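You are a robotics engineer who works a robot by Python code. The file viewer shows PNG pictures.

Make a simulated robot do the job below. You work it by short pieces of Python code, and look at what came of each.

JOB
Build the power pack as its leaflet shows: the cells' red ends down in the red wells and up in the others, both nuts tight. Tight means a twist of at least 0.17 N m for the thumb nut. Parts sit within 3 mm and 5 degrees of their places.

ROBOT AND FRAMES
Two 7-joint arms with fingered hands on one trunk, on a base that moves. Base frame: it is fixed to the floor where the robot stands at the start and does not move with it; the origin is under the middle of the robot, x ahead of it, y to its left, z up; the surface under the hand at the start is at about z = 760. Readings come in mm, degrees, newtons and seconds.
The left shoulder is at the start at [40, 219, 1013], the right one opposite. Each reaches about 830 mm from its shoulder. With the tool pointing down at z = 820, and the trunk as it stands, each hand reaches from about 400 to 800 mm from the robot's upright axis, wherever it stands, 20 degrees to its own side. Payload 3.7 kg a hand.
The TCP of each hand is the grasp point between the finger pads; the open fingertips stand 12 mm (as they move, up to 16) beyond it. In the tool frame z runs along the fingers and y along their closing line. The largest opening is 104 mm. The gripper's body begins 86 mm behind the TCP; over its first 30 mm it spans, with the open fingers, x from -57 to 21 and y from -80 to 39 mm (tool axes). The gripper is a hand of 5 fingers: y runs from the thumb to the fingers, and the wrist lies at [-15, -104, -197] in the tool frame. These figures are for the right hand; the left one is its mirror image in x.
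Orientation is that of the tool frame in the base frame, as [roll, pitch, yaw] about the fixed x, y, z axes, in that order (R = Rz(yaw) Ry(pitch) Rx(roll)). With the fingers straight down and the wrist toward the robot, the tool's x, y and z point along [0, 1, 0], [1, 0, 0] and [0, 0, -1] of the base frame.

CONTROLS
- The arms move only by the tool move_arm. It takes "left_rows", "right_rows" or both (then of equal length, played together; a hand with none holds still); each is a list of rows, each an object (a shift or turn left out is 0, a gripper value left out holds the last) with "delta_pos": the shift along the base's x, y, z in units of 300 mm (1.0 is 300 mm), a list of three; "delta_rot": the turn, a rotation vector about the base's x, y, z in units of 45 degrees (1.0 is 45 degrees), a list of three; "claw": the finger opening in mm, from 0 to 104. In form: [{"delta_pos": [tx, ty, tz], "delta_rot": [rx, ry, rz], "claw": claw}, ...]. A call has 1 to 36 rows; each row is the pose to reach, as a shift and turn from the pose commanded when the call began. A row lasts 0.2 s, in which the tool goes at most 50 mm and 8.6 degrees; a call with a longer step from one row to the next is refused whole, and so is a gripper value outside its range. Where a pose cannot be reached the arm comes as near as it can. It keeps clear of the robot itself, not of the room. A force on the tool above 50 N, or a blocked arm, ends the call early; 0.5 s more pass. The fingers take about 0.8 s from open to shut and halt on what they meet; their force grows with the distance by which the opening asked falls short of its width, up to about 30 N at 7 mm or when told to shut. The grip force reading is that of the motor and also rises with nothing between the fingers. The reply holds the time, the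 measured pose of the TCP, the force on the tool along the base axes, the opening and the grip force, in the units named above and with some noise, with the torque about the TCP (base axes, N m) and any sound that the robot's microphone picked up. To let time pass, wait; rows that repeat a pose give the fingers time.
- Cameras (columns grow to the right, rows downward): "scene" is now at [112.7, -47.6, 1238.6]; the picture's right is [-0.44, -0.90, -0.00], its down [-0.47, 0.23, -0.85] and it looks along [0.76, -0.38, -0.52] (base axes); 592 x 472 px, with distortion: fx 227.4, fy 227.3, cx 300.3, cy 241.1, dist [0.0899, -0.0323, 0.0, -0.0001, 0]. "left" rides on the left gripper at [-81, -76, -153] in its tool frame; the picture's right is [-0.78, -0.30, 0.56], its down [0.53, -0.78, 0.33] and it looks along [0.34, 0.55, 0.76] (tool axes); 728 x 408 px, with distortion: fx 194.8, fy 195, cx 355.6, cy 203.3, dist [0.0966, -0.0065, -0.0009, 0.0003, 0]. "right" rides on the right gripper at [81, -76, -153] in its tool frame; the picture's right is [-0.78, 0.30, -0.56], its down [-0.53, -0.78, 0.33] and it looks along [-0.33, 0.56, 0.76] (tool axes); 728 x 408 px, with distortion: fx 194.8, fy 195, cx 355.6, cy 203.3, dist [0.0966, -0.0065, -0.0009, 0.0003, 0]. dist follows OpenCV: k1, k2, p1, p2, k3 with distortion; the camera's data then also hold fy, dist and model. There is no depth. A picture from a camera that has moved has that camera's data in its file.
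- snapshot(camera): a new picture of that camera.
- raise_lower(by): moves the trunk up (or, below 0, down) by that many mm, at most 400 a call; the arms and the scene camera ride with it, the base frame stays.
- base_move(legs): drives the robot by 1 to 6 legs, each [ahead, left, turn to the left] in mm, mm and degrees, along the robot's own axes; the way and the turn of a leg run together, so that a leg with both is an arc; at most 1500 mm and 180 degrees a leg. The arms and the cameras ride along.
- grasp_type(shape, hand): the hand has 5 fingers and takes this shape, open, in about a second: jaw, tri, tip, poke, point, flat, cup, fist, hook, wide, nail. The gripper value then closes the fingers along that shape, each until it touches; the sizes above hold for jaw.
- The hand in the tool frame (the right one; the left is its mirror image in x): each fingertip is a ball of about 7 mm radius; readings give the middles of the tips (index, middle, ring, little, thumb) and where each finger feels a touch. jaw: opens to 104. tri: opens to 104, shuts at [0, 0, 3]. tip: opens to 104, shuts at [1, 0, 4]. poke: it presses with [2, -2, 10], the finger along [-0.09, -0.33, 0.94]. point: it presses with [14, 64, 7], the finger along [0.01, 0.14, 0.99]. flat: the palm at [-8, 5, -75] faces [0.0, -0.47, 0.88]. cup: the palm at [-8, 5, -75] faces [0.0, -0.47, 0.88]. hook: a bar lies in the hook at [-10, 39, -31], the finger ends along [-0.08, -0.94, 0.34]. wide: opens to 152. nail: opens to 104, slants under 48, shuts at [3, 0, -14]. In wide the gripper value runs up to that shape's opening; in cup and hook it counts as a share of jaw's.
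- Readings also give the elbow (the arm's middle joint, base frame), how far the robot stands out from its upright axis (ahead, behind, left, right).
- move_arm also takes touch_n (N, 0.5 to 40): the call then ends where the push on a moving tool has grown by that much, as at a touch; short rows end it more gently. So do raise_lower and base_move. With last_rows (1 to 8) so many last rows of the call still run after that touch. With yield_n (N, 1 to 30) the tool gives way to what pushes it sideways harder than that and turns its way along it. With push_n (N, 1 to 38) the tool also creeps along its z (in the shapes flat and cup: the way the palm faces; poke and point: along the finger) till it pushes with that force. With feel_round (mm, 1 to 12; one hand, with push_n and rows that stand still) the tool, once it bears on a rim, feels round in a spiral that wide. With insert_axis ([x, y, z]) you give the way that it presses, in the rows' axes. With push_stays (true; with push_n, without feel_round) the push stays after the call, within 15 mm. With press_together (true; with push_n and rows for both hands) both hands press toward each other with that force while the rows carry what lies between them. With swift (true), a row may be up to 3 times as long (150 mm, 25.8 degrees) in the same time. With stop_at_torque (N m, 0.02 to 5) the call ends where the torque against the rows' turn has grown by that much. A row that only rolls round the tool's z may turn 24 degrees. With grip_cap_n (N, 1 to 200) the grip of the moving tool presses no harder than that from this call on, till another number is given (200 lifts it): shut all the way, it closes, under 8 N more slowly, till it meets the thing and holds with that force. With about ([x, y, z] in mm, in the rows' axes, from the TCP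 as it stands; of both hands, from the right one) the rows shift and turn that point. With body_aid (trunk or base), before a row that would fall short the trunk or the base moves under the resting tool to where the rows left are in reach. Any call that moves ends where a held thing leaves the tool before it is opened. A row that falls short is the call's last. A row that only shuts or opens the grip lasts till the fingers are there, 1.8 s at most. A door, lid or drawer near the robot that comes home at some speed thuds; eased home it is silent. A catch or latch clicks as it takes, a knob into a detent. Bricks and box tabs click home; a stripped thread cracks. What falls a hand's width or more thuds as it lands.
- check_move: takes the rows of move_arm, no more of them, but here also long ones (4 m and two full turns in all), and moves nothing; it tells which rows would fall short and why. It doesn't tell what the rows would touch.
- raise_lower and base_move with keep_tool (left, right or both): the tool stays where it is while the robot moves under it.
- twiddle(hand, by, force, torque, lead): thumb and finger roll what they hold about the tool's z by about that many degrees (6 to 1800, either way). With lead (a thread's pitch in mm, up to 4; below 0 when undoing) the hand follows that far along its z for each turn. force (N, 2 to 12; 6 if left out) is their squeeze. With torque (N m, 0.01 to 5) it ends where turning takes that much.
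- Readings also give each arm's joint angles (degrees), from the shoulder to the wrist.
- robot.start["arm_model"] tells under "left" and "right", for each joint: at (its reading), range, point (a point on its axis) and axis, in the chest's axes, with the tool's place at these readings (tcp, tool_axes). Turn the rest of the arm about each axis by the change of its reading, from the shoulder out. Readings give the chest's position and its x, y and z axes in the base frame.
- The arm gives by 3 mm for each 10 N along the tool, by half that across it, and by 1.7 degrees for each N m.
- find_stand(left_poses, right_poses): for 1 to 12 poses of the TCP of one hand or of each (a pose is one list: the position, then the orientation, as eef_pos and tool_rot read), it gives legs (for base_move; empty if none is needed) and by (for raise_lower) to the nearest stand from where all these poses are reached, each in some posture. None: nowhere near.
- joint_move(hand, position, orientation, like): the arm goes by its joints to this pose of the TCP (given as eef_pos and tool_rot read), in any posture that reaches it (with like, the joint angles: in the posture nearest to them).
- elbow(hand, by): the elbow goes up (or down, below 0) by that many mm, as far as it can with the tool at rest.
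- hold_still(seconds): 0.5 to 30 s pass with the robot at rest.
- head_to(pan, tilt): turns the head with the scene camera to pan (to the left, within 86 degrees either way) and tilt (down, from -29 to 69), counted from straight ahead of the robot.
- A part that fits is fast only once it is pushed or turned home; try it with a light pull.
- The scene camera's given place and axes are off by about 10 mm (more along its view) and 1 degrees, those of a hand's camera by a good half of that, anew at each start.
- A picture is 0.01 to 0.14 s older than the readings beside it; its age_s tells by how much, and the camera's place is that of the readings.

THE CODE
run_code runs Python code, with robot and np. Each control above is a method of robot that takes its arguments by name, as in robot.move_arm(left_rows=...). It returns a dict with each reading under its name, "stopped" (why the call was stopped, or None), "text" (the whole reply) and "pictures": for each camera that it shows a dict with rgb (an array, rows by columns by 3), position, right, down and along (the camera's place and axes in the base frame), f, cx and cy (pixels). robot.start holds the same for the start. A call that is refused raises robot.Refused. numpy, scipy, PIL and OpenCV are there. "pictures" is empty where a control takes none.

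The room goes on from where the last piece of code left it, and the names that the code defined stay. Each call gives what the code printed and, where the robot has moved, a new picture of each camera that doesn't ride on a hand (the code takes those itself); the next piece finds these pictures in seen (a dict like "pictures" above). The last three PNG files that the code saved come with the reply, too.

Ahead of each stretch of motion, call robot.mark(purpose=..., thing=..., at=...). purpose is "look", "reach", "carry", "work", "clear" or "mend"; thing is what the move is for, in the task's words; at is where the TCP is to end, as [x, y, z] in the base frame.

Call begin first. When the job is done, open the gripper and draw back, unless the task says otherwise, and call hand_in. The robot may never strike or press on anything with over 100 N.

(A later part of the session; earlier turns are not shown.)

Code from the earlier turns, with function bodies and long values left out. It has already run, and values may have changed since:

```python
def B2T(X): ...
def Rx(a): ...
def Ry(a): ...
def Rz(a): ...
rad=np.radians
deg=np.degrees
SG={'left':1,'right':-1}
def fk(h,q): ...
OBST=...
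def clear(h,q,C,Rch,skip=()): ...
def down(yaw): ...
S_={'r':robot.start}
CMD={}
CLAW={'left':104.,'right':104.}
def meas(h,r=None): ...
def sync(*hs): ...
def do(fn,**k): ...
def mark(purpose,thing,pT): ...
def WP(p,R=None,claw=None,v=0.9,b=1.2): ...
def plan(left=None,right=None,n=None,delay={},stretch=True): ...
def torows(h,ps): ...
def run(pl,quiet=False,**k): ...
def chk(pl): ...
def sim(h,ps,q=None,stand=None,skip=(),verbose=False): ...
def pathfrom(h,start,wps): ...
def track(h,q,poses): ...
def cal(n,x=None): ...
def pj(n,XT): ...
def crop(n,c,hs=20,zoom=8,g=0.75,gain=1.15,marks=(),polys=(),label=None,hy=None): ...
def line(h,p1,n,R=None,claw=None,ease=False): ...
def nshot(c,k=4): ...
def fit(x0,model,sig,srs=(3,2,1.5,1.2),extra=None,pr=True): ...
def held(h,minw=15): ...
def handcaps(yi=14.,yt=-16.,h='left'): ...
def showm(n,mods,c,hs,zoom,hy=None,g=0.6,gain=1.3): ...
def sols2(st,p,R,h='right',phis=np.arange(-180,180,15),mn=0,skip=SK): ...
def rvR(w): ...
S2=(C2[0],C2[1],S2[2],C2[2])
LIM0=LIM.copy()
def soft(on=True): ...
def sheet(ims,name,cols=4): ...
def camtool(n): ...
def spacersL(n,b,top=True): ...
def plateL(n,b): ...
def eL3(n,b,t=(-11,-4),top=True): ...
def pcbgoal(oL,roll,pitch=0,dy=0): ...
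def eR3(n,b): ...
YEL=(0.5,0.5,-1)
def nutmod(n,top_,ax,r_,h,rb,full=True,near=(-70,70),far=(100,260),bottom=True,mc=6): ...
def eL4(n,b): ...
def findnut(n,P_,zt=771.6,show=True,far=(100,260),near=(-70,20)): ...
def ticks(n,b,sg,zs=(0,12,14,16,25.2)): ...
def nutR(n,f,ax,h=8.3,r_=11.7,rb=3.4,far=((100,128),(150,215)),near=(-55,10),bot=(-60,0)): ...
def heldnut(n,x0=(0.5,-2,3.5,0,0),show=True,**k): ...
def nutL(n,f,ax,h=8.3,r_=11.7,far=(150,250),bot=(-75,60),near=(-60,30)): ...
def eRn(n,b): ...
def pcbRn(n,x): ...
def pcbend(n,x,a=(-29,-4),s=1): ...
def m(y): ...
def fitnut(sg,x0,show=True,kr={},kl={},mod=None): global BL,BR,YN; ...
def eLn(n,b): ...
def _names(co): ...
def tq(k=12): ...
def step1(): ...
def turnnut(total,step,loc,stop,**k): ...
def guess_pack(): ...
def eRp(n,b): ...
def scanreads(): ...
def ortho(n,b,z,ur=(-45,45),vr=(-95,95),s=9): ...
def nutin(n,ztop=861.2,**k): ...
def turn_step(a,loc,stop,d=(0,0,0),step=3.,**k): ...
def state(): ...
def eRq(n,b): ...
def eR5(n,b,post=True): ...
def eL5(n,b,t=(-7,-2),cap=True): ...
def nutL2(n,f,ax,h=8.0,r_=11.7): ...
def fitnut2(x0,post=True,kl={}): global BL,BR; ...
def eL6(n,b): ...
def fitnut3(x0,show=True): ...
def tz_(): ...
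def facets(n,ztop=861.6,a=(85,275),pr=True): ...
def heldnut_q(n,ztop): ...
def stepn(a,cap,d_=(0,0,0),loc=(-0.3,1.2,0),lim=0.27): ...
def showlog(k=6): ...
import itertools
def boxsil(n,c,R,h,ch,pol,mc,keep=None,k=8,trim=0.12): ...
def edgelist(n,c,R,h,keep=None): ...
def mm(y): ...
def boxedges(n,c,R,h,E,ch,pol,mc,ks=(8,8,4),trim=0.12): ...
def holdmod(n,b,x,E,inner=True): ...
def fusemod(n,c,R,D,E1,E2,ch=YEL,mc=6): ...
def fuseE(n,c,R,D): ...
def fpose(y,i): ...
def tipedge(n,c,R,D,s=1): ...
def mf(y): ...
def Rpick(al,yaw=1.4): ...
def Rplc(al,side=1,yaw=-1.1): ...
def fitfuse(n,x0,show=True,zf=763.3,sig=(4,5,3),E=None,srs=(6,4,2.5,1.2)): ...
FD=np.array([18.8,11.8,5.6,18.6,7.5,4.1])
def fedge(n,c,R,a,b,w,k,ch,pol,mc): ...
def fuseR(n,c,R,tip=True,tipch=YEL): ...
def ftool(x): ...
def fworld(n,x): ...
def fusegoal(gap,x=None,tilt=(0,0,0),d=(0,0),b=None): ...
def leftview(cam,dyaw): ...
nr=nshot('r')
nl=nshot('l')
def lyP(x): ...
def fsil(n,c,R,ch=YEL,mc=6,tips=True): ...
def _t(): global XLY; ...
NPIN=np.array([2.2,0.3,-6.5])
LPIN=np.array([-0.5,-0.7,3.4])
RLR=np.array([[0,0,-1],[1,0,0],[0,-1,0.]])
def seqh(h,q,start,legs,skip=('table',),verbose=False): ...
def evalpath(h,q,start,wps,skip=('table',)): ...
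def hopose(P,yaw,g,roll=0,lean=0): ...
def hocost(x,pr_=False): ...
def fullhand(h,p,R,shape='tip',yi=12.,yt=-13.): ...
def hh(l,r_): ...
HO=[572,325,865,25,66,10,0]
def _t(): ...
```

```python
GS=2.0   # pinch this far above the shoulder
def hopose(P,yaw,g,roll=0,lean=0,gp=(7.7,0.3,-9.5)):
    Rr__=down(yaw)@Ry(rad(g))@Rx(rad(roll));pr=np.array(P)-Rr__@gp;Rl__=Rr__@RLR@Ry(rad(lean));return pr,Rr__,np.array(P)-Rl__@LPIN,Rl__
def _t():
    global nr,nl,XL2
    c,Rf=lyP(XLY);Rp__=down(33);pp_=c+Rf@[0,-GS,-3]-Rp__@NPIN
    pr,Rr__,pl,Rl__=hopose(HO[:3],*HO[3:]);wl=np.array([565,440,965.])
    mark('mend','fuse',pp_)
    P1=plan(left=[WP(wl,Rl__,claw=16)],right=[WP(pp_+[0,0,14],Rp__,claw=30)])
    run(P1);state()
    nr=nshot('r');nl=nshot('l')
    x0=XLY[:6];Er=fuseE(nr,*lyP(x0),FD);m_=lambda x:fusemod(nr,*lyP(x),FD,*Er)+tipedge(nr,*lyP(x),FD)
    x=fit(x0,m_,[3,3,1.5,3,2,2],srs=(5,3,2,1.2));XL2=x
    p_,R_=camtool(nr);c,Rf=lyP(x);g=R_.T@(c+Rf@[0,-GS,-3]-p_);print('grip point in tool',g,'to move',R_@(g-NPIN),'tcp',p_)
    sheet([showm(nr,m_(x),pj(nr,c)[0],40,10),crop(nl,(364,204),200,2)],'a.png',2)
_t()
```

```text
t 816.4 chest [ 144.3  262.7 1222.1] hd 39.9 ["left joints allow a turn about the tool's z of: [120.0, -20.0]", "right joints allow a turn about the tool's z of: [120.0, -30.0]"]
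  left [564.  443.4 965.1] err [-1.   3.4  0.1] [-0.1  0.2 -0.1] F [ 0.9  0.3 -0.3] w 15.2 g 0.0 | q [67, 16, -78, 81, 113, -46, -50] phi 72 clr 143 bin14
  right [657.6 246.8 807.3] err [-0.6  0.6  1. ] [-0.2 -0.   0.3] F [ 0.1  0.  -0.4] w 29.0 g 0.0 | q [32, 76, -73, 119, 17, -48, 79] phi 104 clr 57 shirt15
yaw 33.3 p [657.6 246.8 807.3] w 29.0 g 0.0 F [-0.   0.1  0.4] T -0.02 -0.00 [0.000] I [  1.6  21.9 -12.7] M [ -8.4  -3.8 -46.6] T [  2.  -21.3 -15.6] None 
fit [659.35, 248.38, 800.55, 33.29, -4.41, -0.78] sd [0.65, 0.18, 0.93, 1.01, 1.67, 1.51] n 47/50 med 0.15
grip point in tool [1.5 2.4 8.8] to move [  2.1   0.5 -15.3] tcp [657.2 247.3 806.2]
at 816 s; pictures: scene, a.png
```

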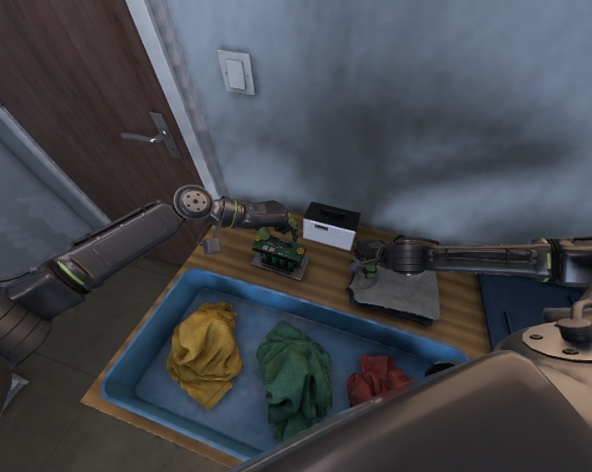

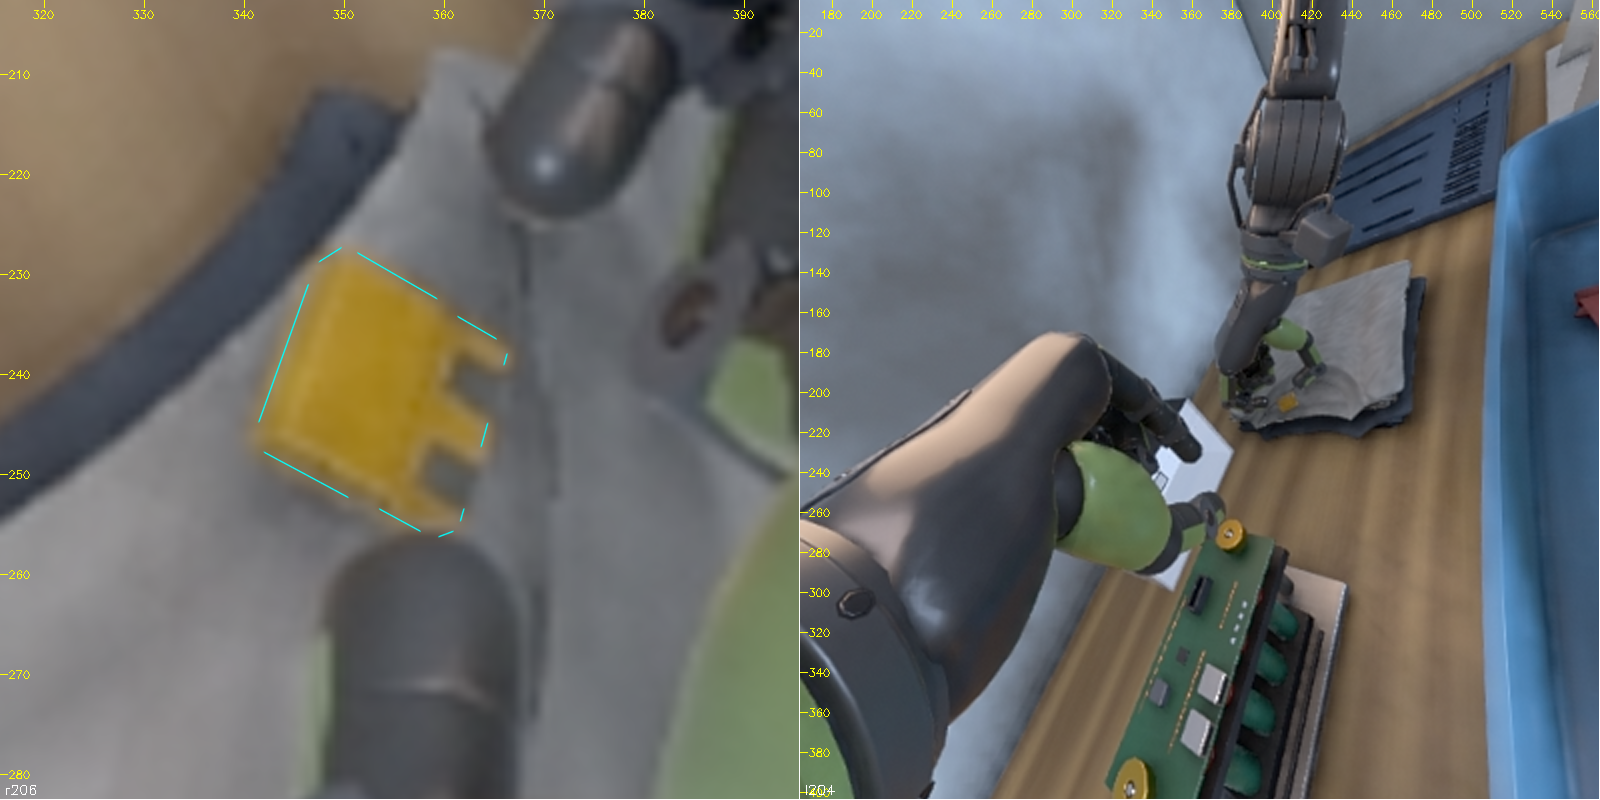

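```python
def _t():
    global XL2
    ns_=['r206','r205','l203','l204'];Es={n:fuseE(n,*lyP(XL2),FD) for n in ns_}
    def m_(x):
        o=[]
        for i,n in enumerate(ns_):
            c,R=lyP(x);c=c+(x[3+3*i:6+3*i] if i else 0)
            o+=fusemod(n,c,R,FD,*Es[n])+(tipedge(n,c,R,FD) if n[0]=='r' else [])
        return o
    x=fit(list(XL2)+[0]*9,m_,[3,3,2,3,5,5]+[1.2]*3+[2.5]*6,srs=(4,3,2,1.2));XL2=x[:6]
    p_,R_=camtool(nr);c,Rf=lyP(x);g=R_.T@(c+Rf@[0,-GS,-3]-p_);print('grip point in tool',g,'to move',R_@(g-NPIN),'normal in tool',deg(R_.T@Rf[:,2]))
    sheet([showm(n,m_(x),pj(n,c)[0],22,16) for n in ns_],'a.png',2)
_t()
```

```text
fit [659.19, 248.38, 800.81, 32.61, -6.46, -1.06, -0.46, -1.74, 0.33, -0.62, -4.75, 1.27, -0.76, -3.1, 1.79] sd [0.58, 0.17, 0.83, 0.55, 1.58, 1.51, 0.54, 0.2, 0.93, 1.03, 1.95, 0.99, 1.26, 1.47, 1.62] n 177/182 med 0.17
grip point in tool [1.5 2.2 8.6] to move [  2.    0.4 -15.1] normal in tool [  5.8   2.5 -56.9]
at 816 s; pictures: a.png
```

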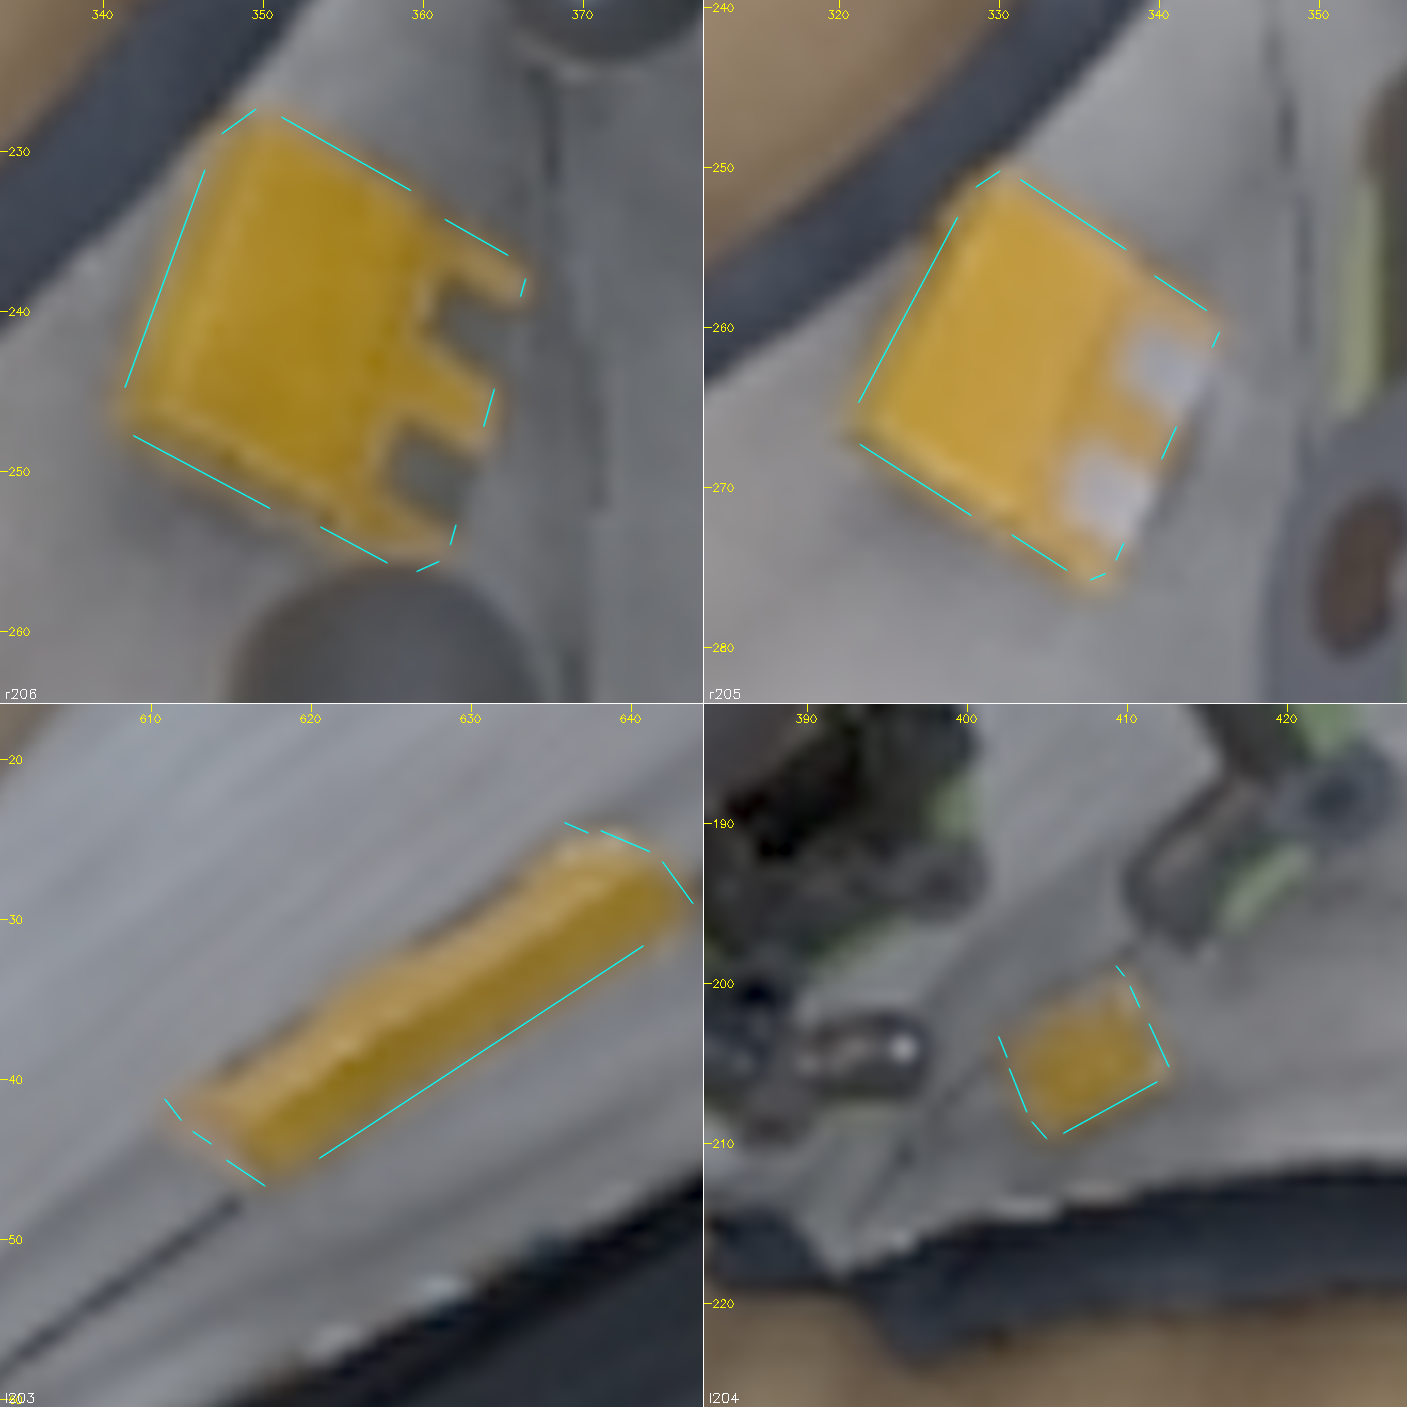

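```python
def _t():
    global nr
    p,R=CMD['right'];c=p+R@NPIN;R2_=rvR([-3.3,-0.4,0])@down(32.8);c=c+[2.0,0.4,-11.5]
    r=run(line('right',c-R2_@NPIN,2,R2_),quiet=True,touch_n=4);state()
    r=do('move_arm',right_rows=[{}]*4,push_n=3,push_stays=True);sync('right');state();print(r['text'].split('\n')[-1])
    nr=nshot('r')
    x0=XL2;Er=fuseE(nr,*lyP(x0),FD);m_=lambda x:fusemod(nr,*lyP(x),FD,*Er)+tipedge(nr,*lyP(x),FD)
    x=fit(x0,m_,[3,3,1,3,2,2],srs=(5,3,2,1.2))
    p_,R_=camtool(nr);c,Rf=lyP(x);g=R_.T@(c+Rf@[0,-GS,-3]-p_);print('grip point in tool',g,'to move',R_@(g-NPIN),'tcp',p_)
    sheet([showm(nr,m_(x),pj(nr,c)[0],40,10),crop(nshot('l'),(408,205),40,10)],'a.png',2)
_t()
```

```text
yaw 32.9 p [660.1 246.7 794.7] w 29.1 g 0.1 F [-0.8  0.1  0.1] T -0.04 0.03 [0.022] I [  3.3  22.3 -13.6] M [ -8.4  -3.8 -46.6] T [  2.  -21.3 -15.6] [[6.1, 18.2, -5.9], None, None, None, None] 
yaw 32.9 p [658.8 247.8 792.9] w 29.2 g 0.2 F [-0.4  0.  -2.1] T 0.00 0.00 [0.030] I [  2.4  22.2 -14. ] M [ -8.4  -3.8 -46.6] T [  2.2 -23.2 -14.8] [[5.4, 18.3, -6.0], None, None, None, None] 
head pan, tilt: [-22.0, 51.9]
fit [658.59, 248.12, 800.69, 32.08, -6.88, -1.31] sd [0.59, 0.19, 0.75, 1.06, 1.6, 1.49] n 44/50 med 0.11
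grip point in tool [ 2.4 -0.  -3.5] to move [-0.3 -0.2 -3. ] tcp [659.  247.3 794.2]
at 818 s; pictures: scene, a.png
```

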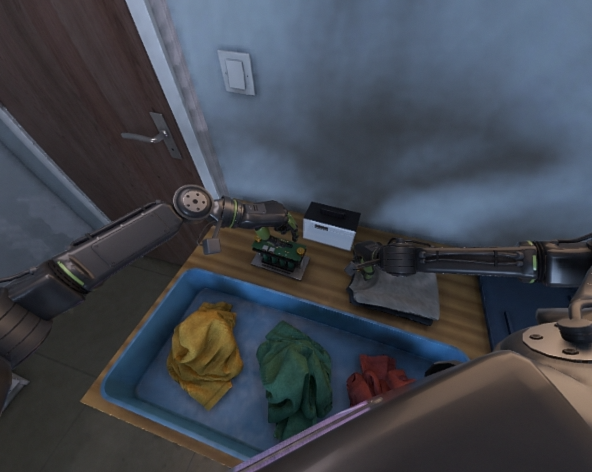

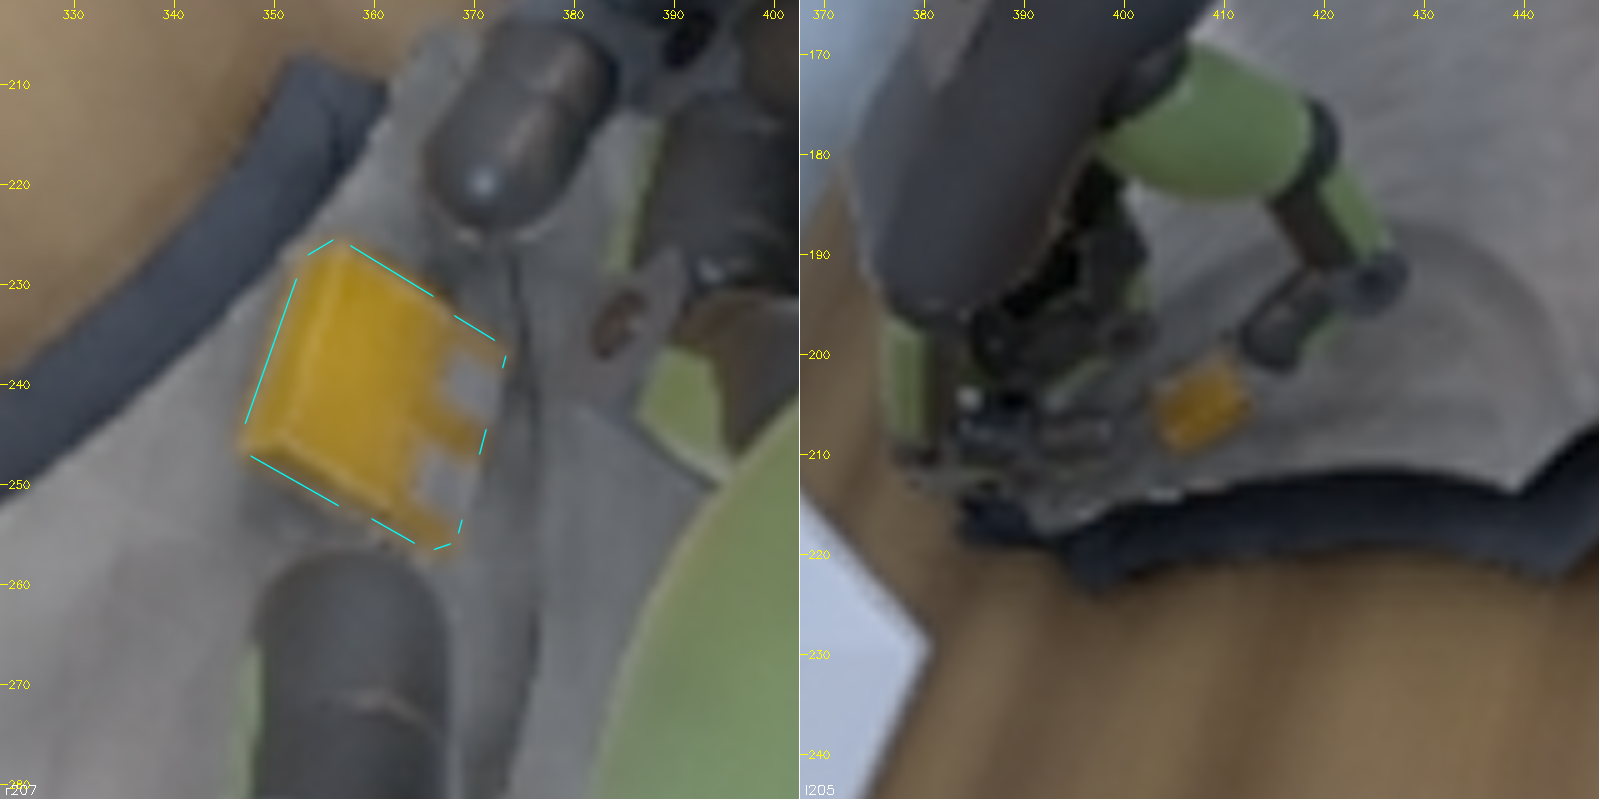

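```python
def _t():
    global nr
    p,R=CMD['right'];R2_=down(32.8)@Rx(rad(-1.2));loc=np.array([3,18.3,-6.0]);c=p+R@loc
    r=run({'right':[(c-R2_@loc,R2_,None)]*3},quiet=True,push_n=3,push_stays=True);state()
_t()
```

```text
yaw 32.9 p [658.9 247.8 791.9] w 29.2 g 0.0 F [ 0.2  0.2 -2.3] T -0.05 -0.03 [-0.020] I [  2.4  22.2 -14. ] M [ -8.4  -3.8 -46.6] T [  2.1 -22.3 -14.5] [[5.8, 18.4, -6.8], None, None, None, [2.9, -23.2, -7.3]]
at 819 s; pictures: scene
```

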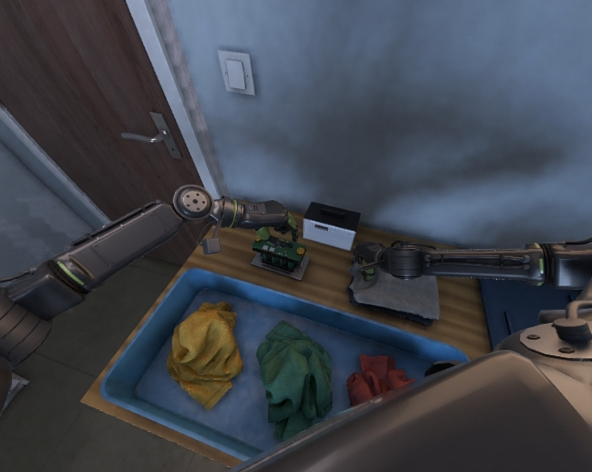

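```python
def _t():
    global nr
    r=do('move_arm',right_rows=[{'claw':0.}],push_n=3,grip_cap_n=5,push_stays=True);CLAW['right']=0.;sync('right');print(r['time_s']);state()
    if not held('right',12): print('no hold');return
    p,R=CMD['right'];r=run(line('right',p+[0,0,10],2),quiet=True);print(r['time_s']);state()
    nr=nshot('r',2)
    sheet([crop(nr,(360,240),40,10),crop(nshot('l',2),(408,200),40,10)],'a.png',2)
_t()
```

```text
820.0
yaw 32.9 p [659.2 246.1 791.5] w 18.6 g 1.1 F [-0.6  0.7 -3.1] T -0.01 -0.01 [0.030] I [  3.   14.5 -13.6] M [ -8.4  -3.8 -46.6] T [  1.9 -17.2 -14.7] [[6.4, 9.4, -9.5], None, None, None, [3.2, -13.8, -9.9]] 
820.9
yaw 32.8 p [659.9 247.9 800.1] w 14.1 g 5.4 F [ 0.5  0.3 -0.5] T 0.01 0.01 [0.010] I [  2.8  14.4 -13. ] M [ -9.5  -3.9 -53. ] T [  3.5 -15.8 -15. ] [[1.3, 9.2, -10.7], None, None, None, [2.8, -10.2, -12.9]]
at 821 s; pictures: scene, a.png
```

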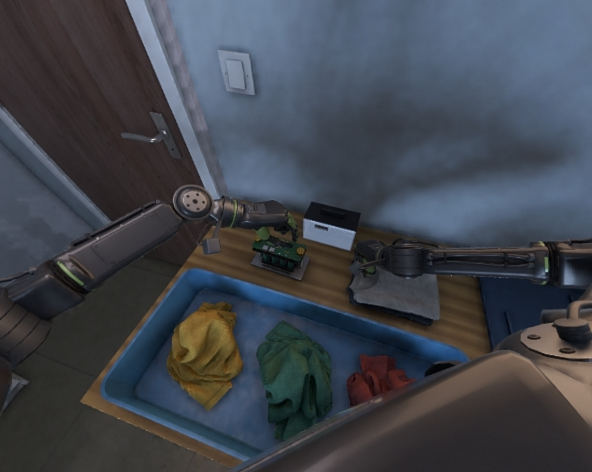

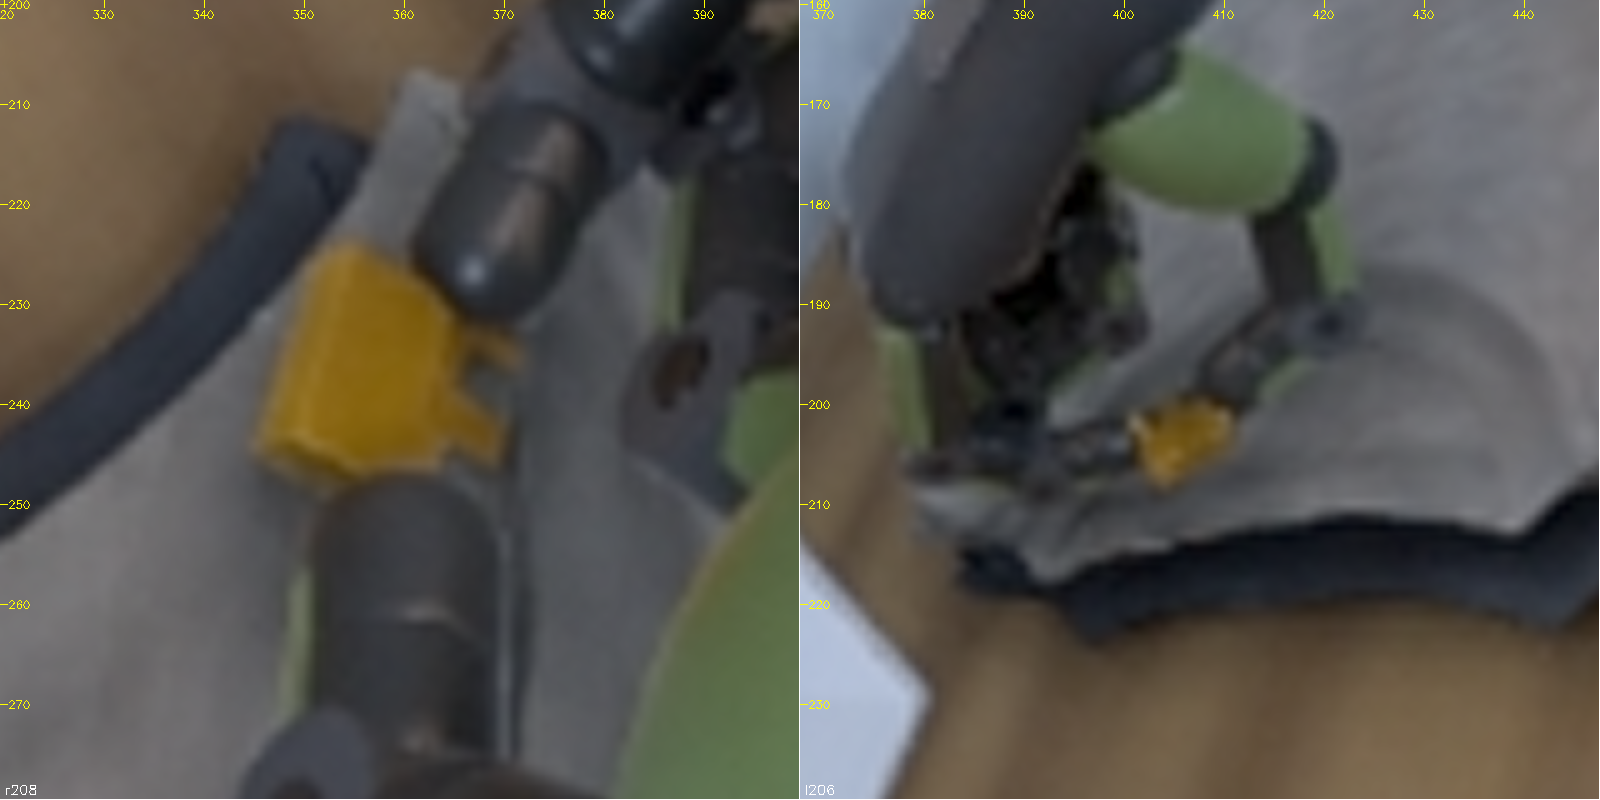

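```python
RFN=np.array([[0,-1,0],[-1,0,0],[0,0,-1.]])
def ftR(x): return np.array(x[:3]),rvR(x[3:6])@RFN
def fwR(n,x): p_,R_=camtool(n);c,Rf=ftR(x);return p_+R_@c,R_@Rf
def fuseR2(n,c,R,ch=YEL):
    W,Hb,Tb,Wf,Hf,Tf=FD;w=W/2;t=Tb/2
    return [fedge(n,c,R,[-w+1.5,-Hb,-t],[w-1.5,-Hb,-t],[0,-1,-1],12,ch,1,6),
       fedge(n,c,R,[-w,-Hb,-t+1],[-w,-Hb,t-1],[-1,-1,0],4,ch,1,6),
       fedge(n,c,R,[-w,-Hb+1.2,t],[-w,-Hb+4.5,t],[-1,0,1],5,ch,1,6),
       fedge(n,c,R,[w,-Hb+1.2,-t],[w,-Hb+6,-t],[1,0,-1],6,ch,1,6),
       fedge(n,c,R,[-8.7,Hf,Tf/2],[-7.3,Hf,Tf/2],[0,1,1],3,ch,1,5),fedge(n,c,R,[-1.2,Hf,Tf/2],[1.2,Hf,Tf/2],[0,1,1],4,ch,1,5)]
def _t():
    global XR_
    m_=lambda x:fuseR2(nr,*fwR(nr,x))
    x=fit([0.3,-0.5,-9,0,0,0],m_,[2,1,1.5,5,5,3],srs=(4,3,2,1.2));XR_=x
    c,Rf=fwR(nr,x)
    W,Hb,Tb,Wf,Hf,Tf=FD;w=W/2;t=Tb/2
    pl_=[pj(nr,c+np.array(a)@Rf.T) for a in ([[-w,-Hb,t],[w,-Hb,t],[w,0,t],[-w,0,t],[-w,-Hb,t]],[[w,-Hb,t],[w,-Hb,-t]])]
    sheet([showm(nr,m_(x),(358,238),24,16),crop(nr,(358,238),24,16,polys=pl_,g=.6,gain=1.3)],'a.png',2)
_t()
```

```text
fit [3.26, -0.17, -8.35, 5.21, -2.78, 0.74] sd [0.5, 0.65, 0.95, 2.91, 2.43, 1.47] n 30/34 med 0.08
at 821 s; pictures: a.png
```

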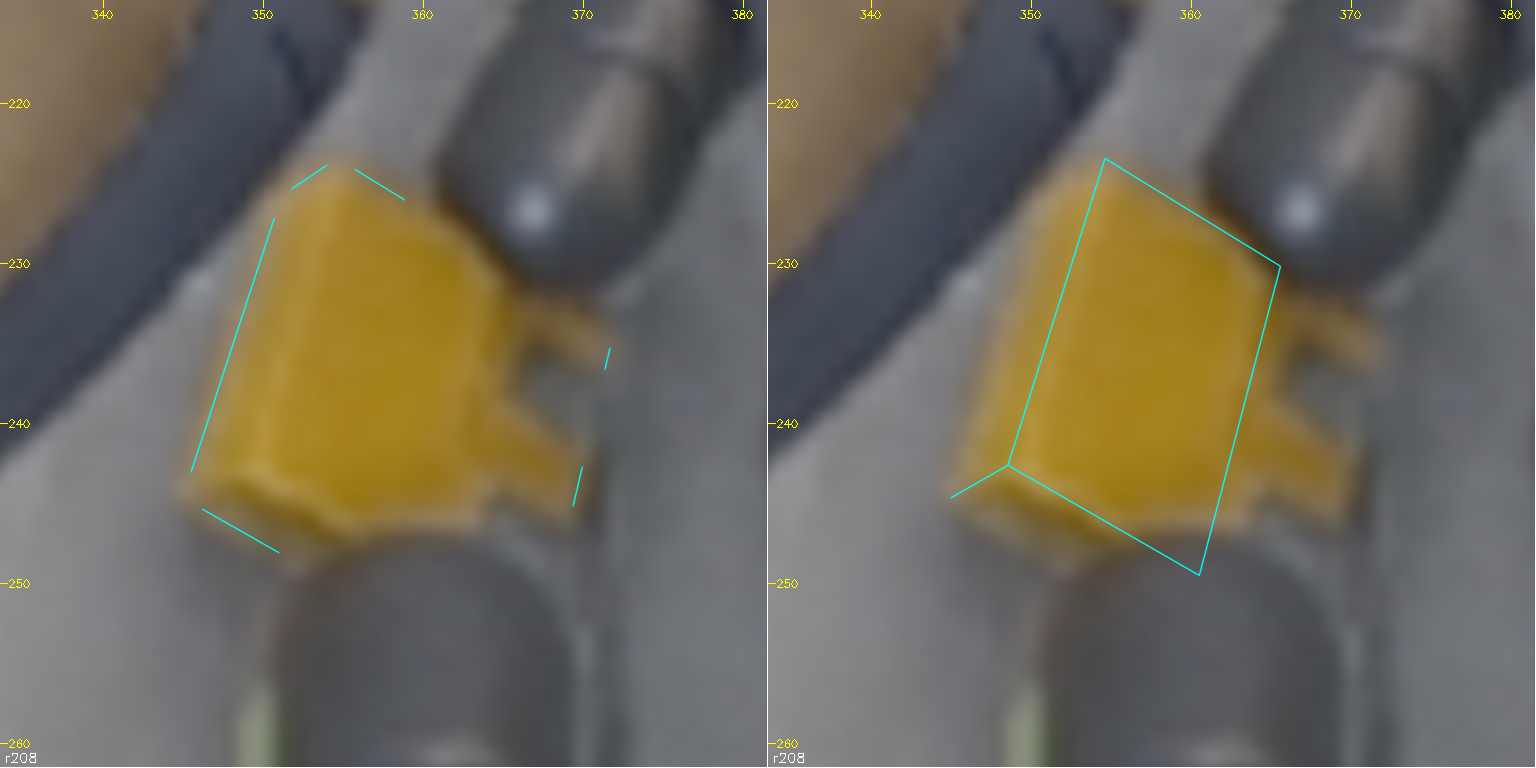

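```python
def _t():
    global nr,XR_
    n0=nr;r=do('hold_still',seconds=1.2);print(r['time_s']);state()
    nr=nshot('r',2)
    m_=lambda x:fuseR2(nr,*fwR(nr,x))
    x=fit(XR_,m_,[2,1,1.,3,3,3],srs=(3,2,1.2));print(x-XR_);XR_=x
    sheet([crop(n0,(358,238),24,16),crop(nr,(358,238),24,16)],'a.png',2)
_t()
```

```text
822.0
yaw 32.8 p [660.1 247.8 800. ] w 14.3 g 4.6 F [-0.   1.   0.5] T -0.02 0.04 [-0.009] I [  2.8  14.4 -13. ] M [ -8.5  -2.8 -57.5] T [  3.5 -15.8 -15. ] [[2.4, 9.6, -11.2], None, None, None, [3.3, -10.1, -11.9]] 
fit [3.09, -0.35, -8.45, 6.72, -4.08, -0.02] sd [0.4, 0.52, 0.76, 2.08, 2.05, 1.26] n 30/34 med 0.06
[-0.2 -0.2 -0.1  1.5 -1.3 -0.8]
at 822 s; pictures: scene, a.png
```

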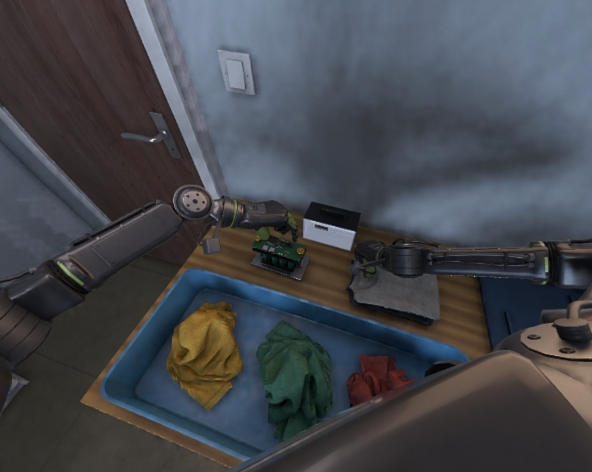

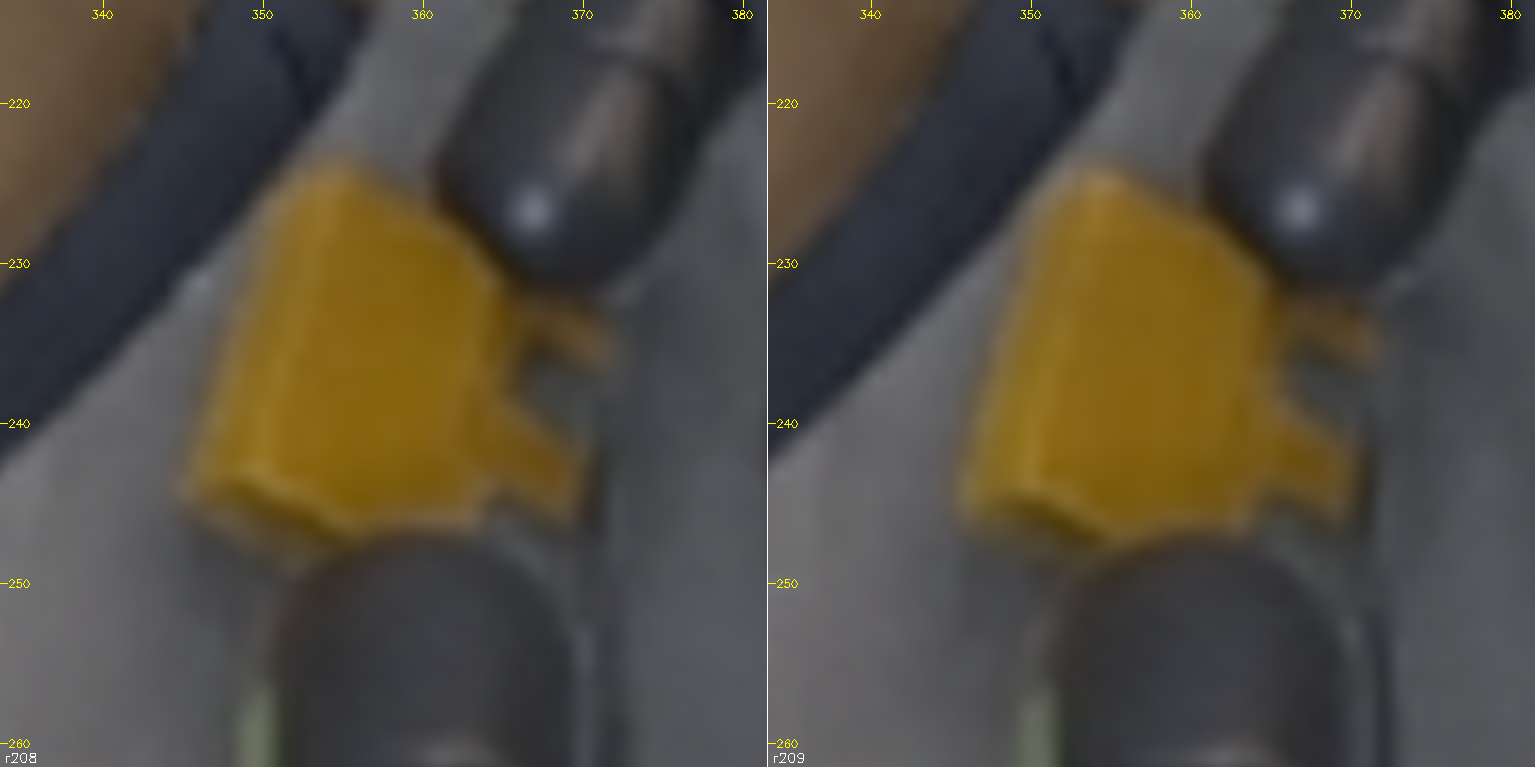

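```python
def leftgoal(c,Rf,gs=7.3):
    # fuse frame (x width,y blades,z up toward right palm): left z along blades, left y along fuse z
    Rl__=np.array([np.cross(Rf[:,2],Rf[:,1]),Rf[:,2],Rf[:,1]]).T;return c+Rf@[0,-gs,0]-Rl__@LPIN,Rl__
def _t():
    global nr,nl,HOR
    xr=np.array([3.0,-0.3,-8.8,6,-3,0])
    pr,Rr__,_,_=hopose(HO[:3],25,66,6,0,gp=(10.3,-0.3,-8.5));c,Rf=ftR(xr);pl,Rl__=leftgoal(pr+Rr__@c,Rr__@Rf);HOR=(pr,Rr__,pl,Rl__)
    p,R=CMD['right'];zl=Rl__[:,2]
    P2=plan(left=[WP(pl-zl*55,Rl__),WP(pl-zl*10,Rl__,v=.45)],right=[WP(p+[-4,4,16],None,b=.5),WP(pr,Rr__)],n=13,delay={'left':6},stretch=False)
    print([hh(fullhand('left',a[0],a[1],yi=14.5,yt=-15),fullhand('right',b[0],b[1],'nail',14.4,-15.7))[0] for a,b in zip(P2['left'],P2['right'])])
    print(P2['left'][-1][0]-(pl-zl*10),P2['right'][-1][0]-pr)
    sim('left',P2['left'],None,S2,('table',));sim('right',P2['right'],None,S2,('table','shirt'))
    txt=robot.check_move(**{h+'_rows':torows(h,ps) for h,ps in P2.items()})['text'].split('\n')[0];print(txt)
    if 'every row' not in txt: return
    mark('carry','fuse',pr)
    run(P2);state()
    nr=nshot('r',2);nl=nshot('l',2)
    sheet([crop(nr,(355,235),45,10),crop(nl,(372,238),45,10)],'a.png',2)
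_t()
```

```text
[116.6, 119.4, 127.5, 136.8, 146.4, 155.8, 147.1, 117.6, 78.5, 40.6, 17.2, 9.4, 9.4]
[0. 0. 0.] [0. 0. 0.]
 sim left 13 rows: clr 59 pack15 @11 lim 28@11 err 0.0 dq 5 end [57, 5, -86, 77, 104, -30, -48] phi 69
 sim right 13 rows: clr 7 leaf5 @10 lim 24@1 err 0.1 dq 15 end [-18, 64, -24, 106, -9, 14, 129] phi 96
every row is in reach
t 824.8 chest [ 144.   262.2 1221.3] hd 39.9 ['right_touch: [[1.2, 8.9, -10.3], -, -, -, [2.9, -10.2, -11.7]]', "left joints allow a turn about the tool's z of: [70.0, 0.0]", "right joints allow a turn about the tool's z of: [20.0, -340.0]"]
  left [569.4 332.7 876.6] err [-0.6  2.4 -0.6] [0.  0.2 0.4] F [-0.   0.1  0.2] w 15.1 g 0.0 | q [57, 6, -86, 78, 104, -30, -47] phi 69 clr 59 pack15
  right [570.  328.9 850.6] err [ 0.   0.9 -1.5] [ 0.1  0.2 -0.2] F [ 0.5  0.3 -0.1] w 14.4 g 4.9 | q [-18, 63, -23, 107, -11, 14, 131] phi 95 clr 3 leaf5
yaw 30.3 p [570.  328.9 850.6] w 14.4 g 4.9 F [-0.1  0.6 -0. ] T 0.02 -0.01 [-0.020] I [  3.3  12.8 -14.5] M [ -8.5  -2.8 -57.5] T [  3.5 -15.8 -15. ] [[1.2, 8.9, -10.3], None, None, None, [2.9, -10.2, -11.7]]
at 825 s; pictures: scene, a.png
```

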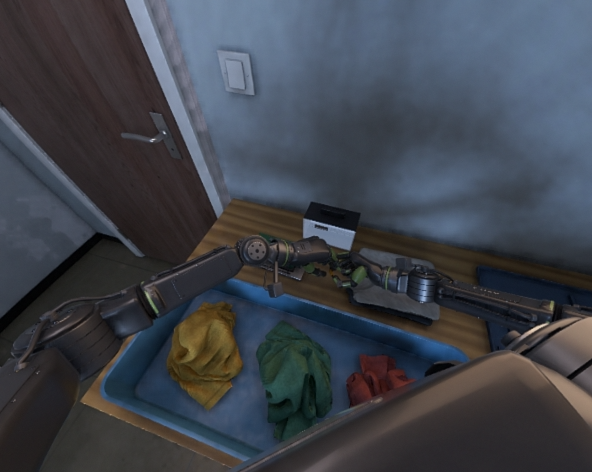

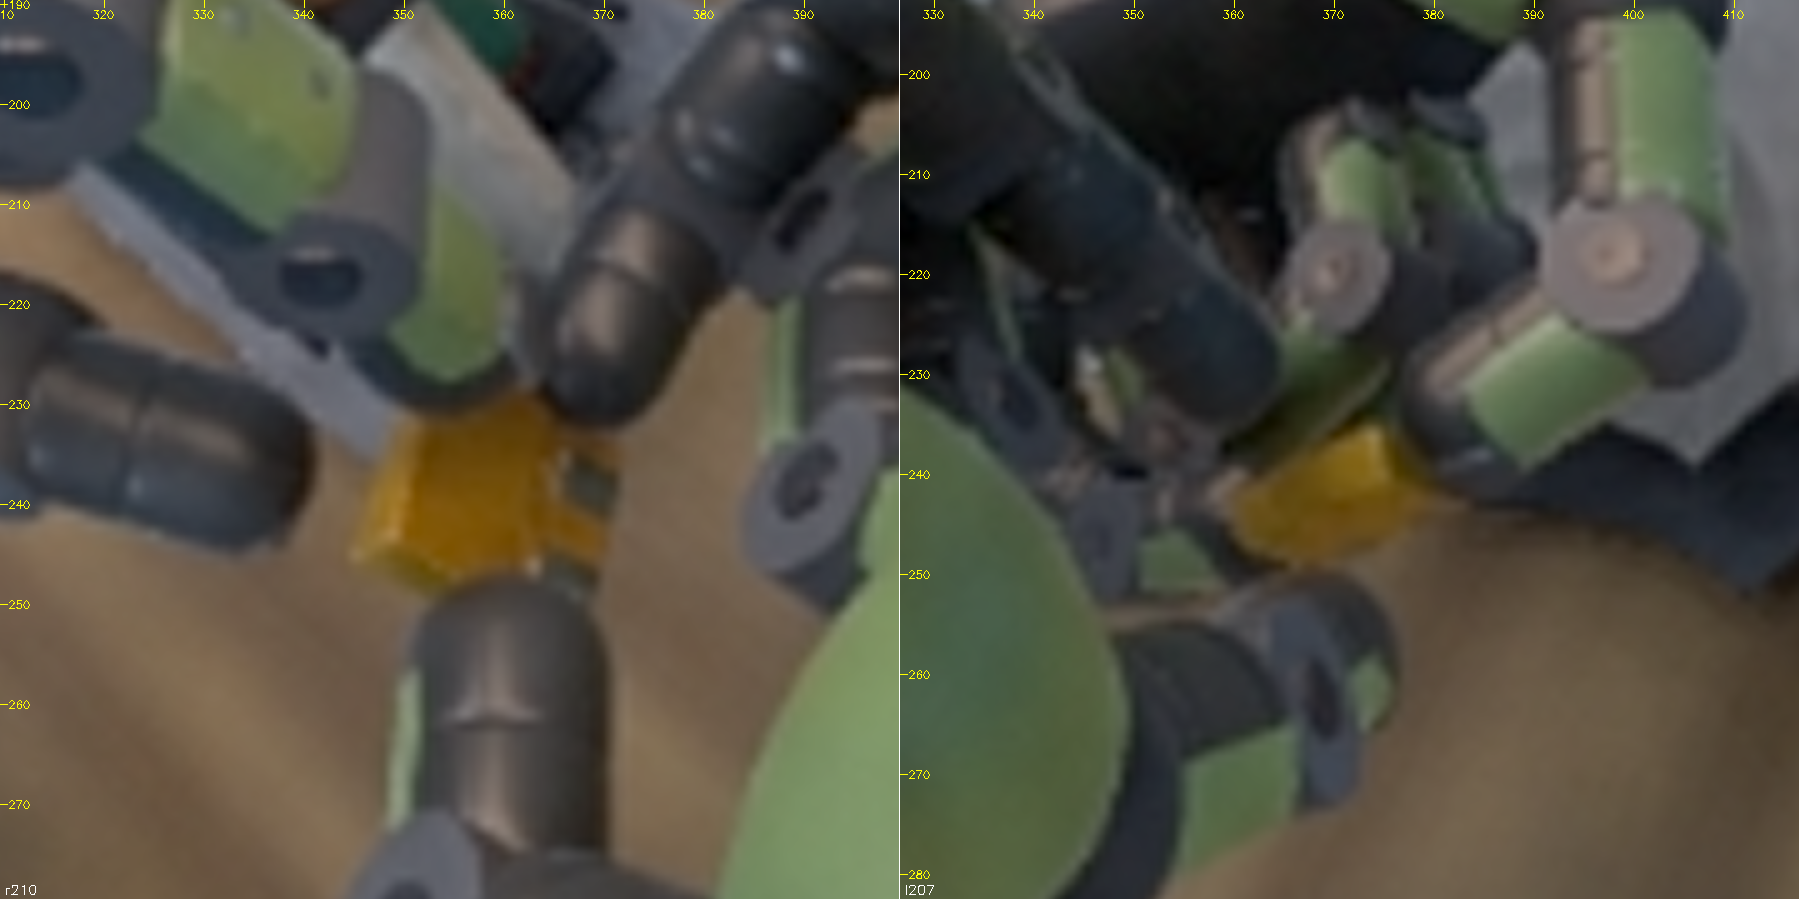

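```python
def fusewire(n,c,R):
    W,Hb,Tb,Wf,Hf,Tf=FD;cam=R.T@(B2T(cal(n)['position'])-c);o=[]
    for cc,h in (([0,-Hb/2,0],[W/2,Hb/2,Tb/2]),([0,Hf/2,0],[Wf/2,Hf/2,Tf/2])):
        cc=np.array(cc);k=cam-cc
        for ax in range(3):
            a,b=[i for i in range(3) if i!=ax]
            for sa,sb in itertools.product((1,-1),(1,-1)):
                if k[a]*sa>h[a] or k[b]*sb>h[b]:
                    m0=np.zeros(3);m0[a]=sa*h[a];m0[b]=sb*h[b];e=np.zeros(3);e[ax]=h[ax]
                    o.append(pj(n,c+np.array([cc+m0-e,cc+m0+e])@R.T))
    return o
def ballpoly(n,c,r_=7):
    d=c-B2T(cal(n)['position']);d/=np.linalg.norm(d);a=np.cross(d,[0,0,1.]);a/=np.linalg.norm(a);b=np.cross(d,a);t=np.linspace(0,2*np.pi,40)[:,None]
    return pj(n,c+r_*(np.cos(t)*a+np.sin(t)*b))
def _t():
    global XR_
    r=S_['r'];m_=lambda x:[e for i,e in enumerate(fuseR2(nr,*fwR(nr,x))) if i in(0,3,4,5)]
    x=fit(XR_,m_,[1,.7,.7,3,3,2],srs=(3,2,1.2));XR_=x
    c,Rf=fwR(nr,x);pl,Rl__=meas('left');pr,Rr__=meas('right');ft=np.array(r['left_fingertips']);fr=np.array(r['right_fingertips']);print(ft[0],ft[4])
    print('grip point in left tool',Rl__.T@(c+Rf@[0,-7.3,0]-pl),'axes',(Rl__.T@Rf).round(3).tolist())
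    ims=[]
    for n,cc in ((nr,(352,235)),(nl,(368,240))):
        ims.append(crop(n,cc,30,15,g=.6,gain=1.3,polys=fusewire(n,c,Rf)+[ballpoly(n,pl+Rl__@ft[i]) for i in (0,4)]+[ballpoly(n,pr+Rr__@fr[i]) for i in (0,4)]))
    sheet(ims,'a.png',2)
_t()
```

```text
fit [3.3, -0.26, -8.49, 6.27, -4.8, 0.35] sd [0.33, 0.42, 0.59, 2.69, 2.41, 1.49] n 20/25 med 0.06
[-0.8 16.1  4.6] [ -0.6 -16.8   2.2]
grip point in left tool [-0.8  0.2 14.3] axes [[-1.0, -0.01, -0.004], [-0.004, 0.03, 1.0], [-0.009, 1.0, -0.03]]
at 825 s; pictures: a.png
```

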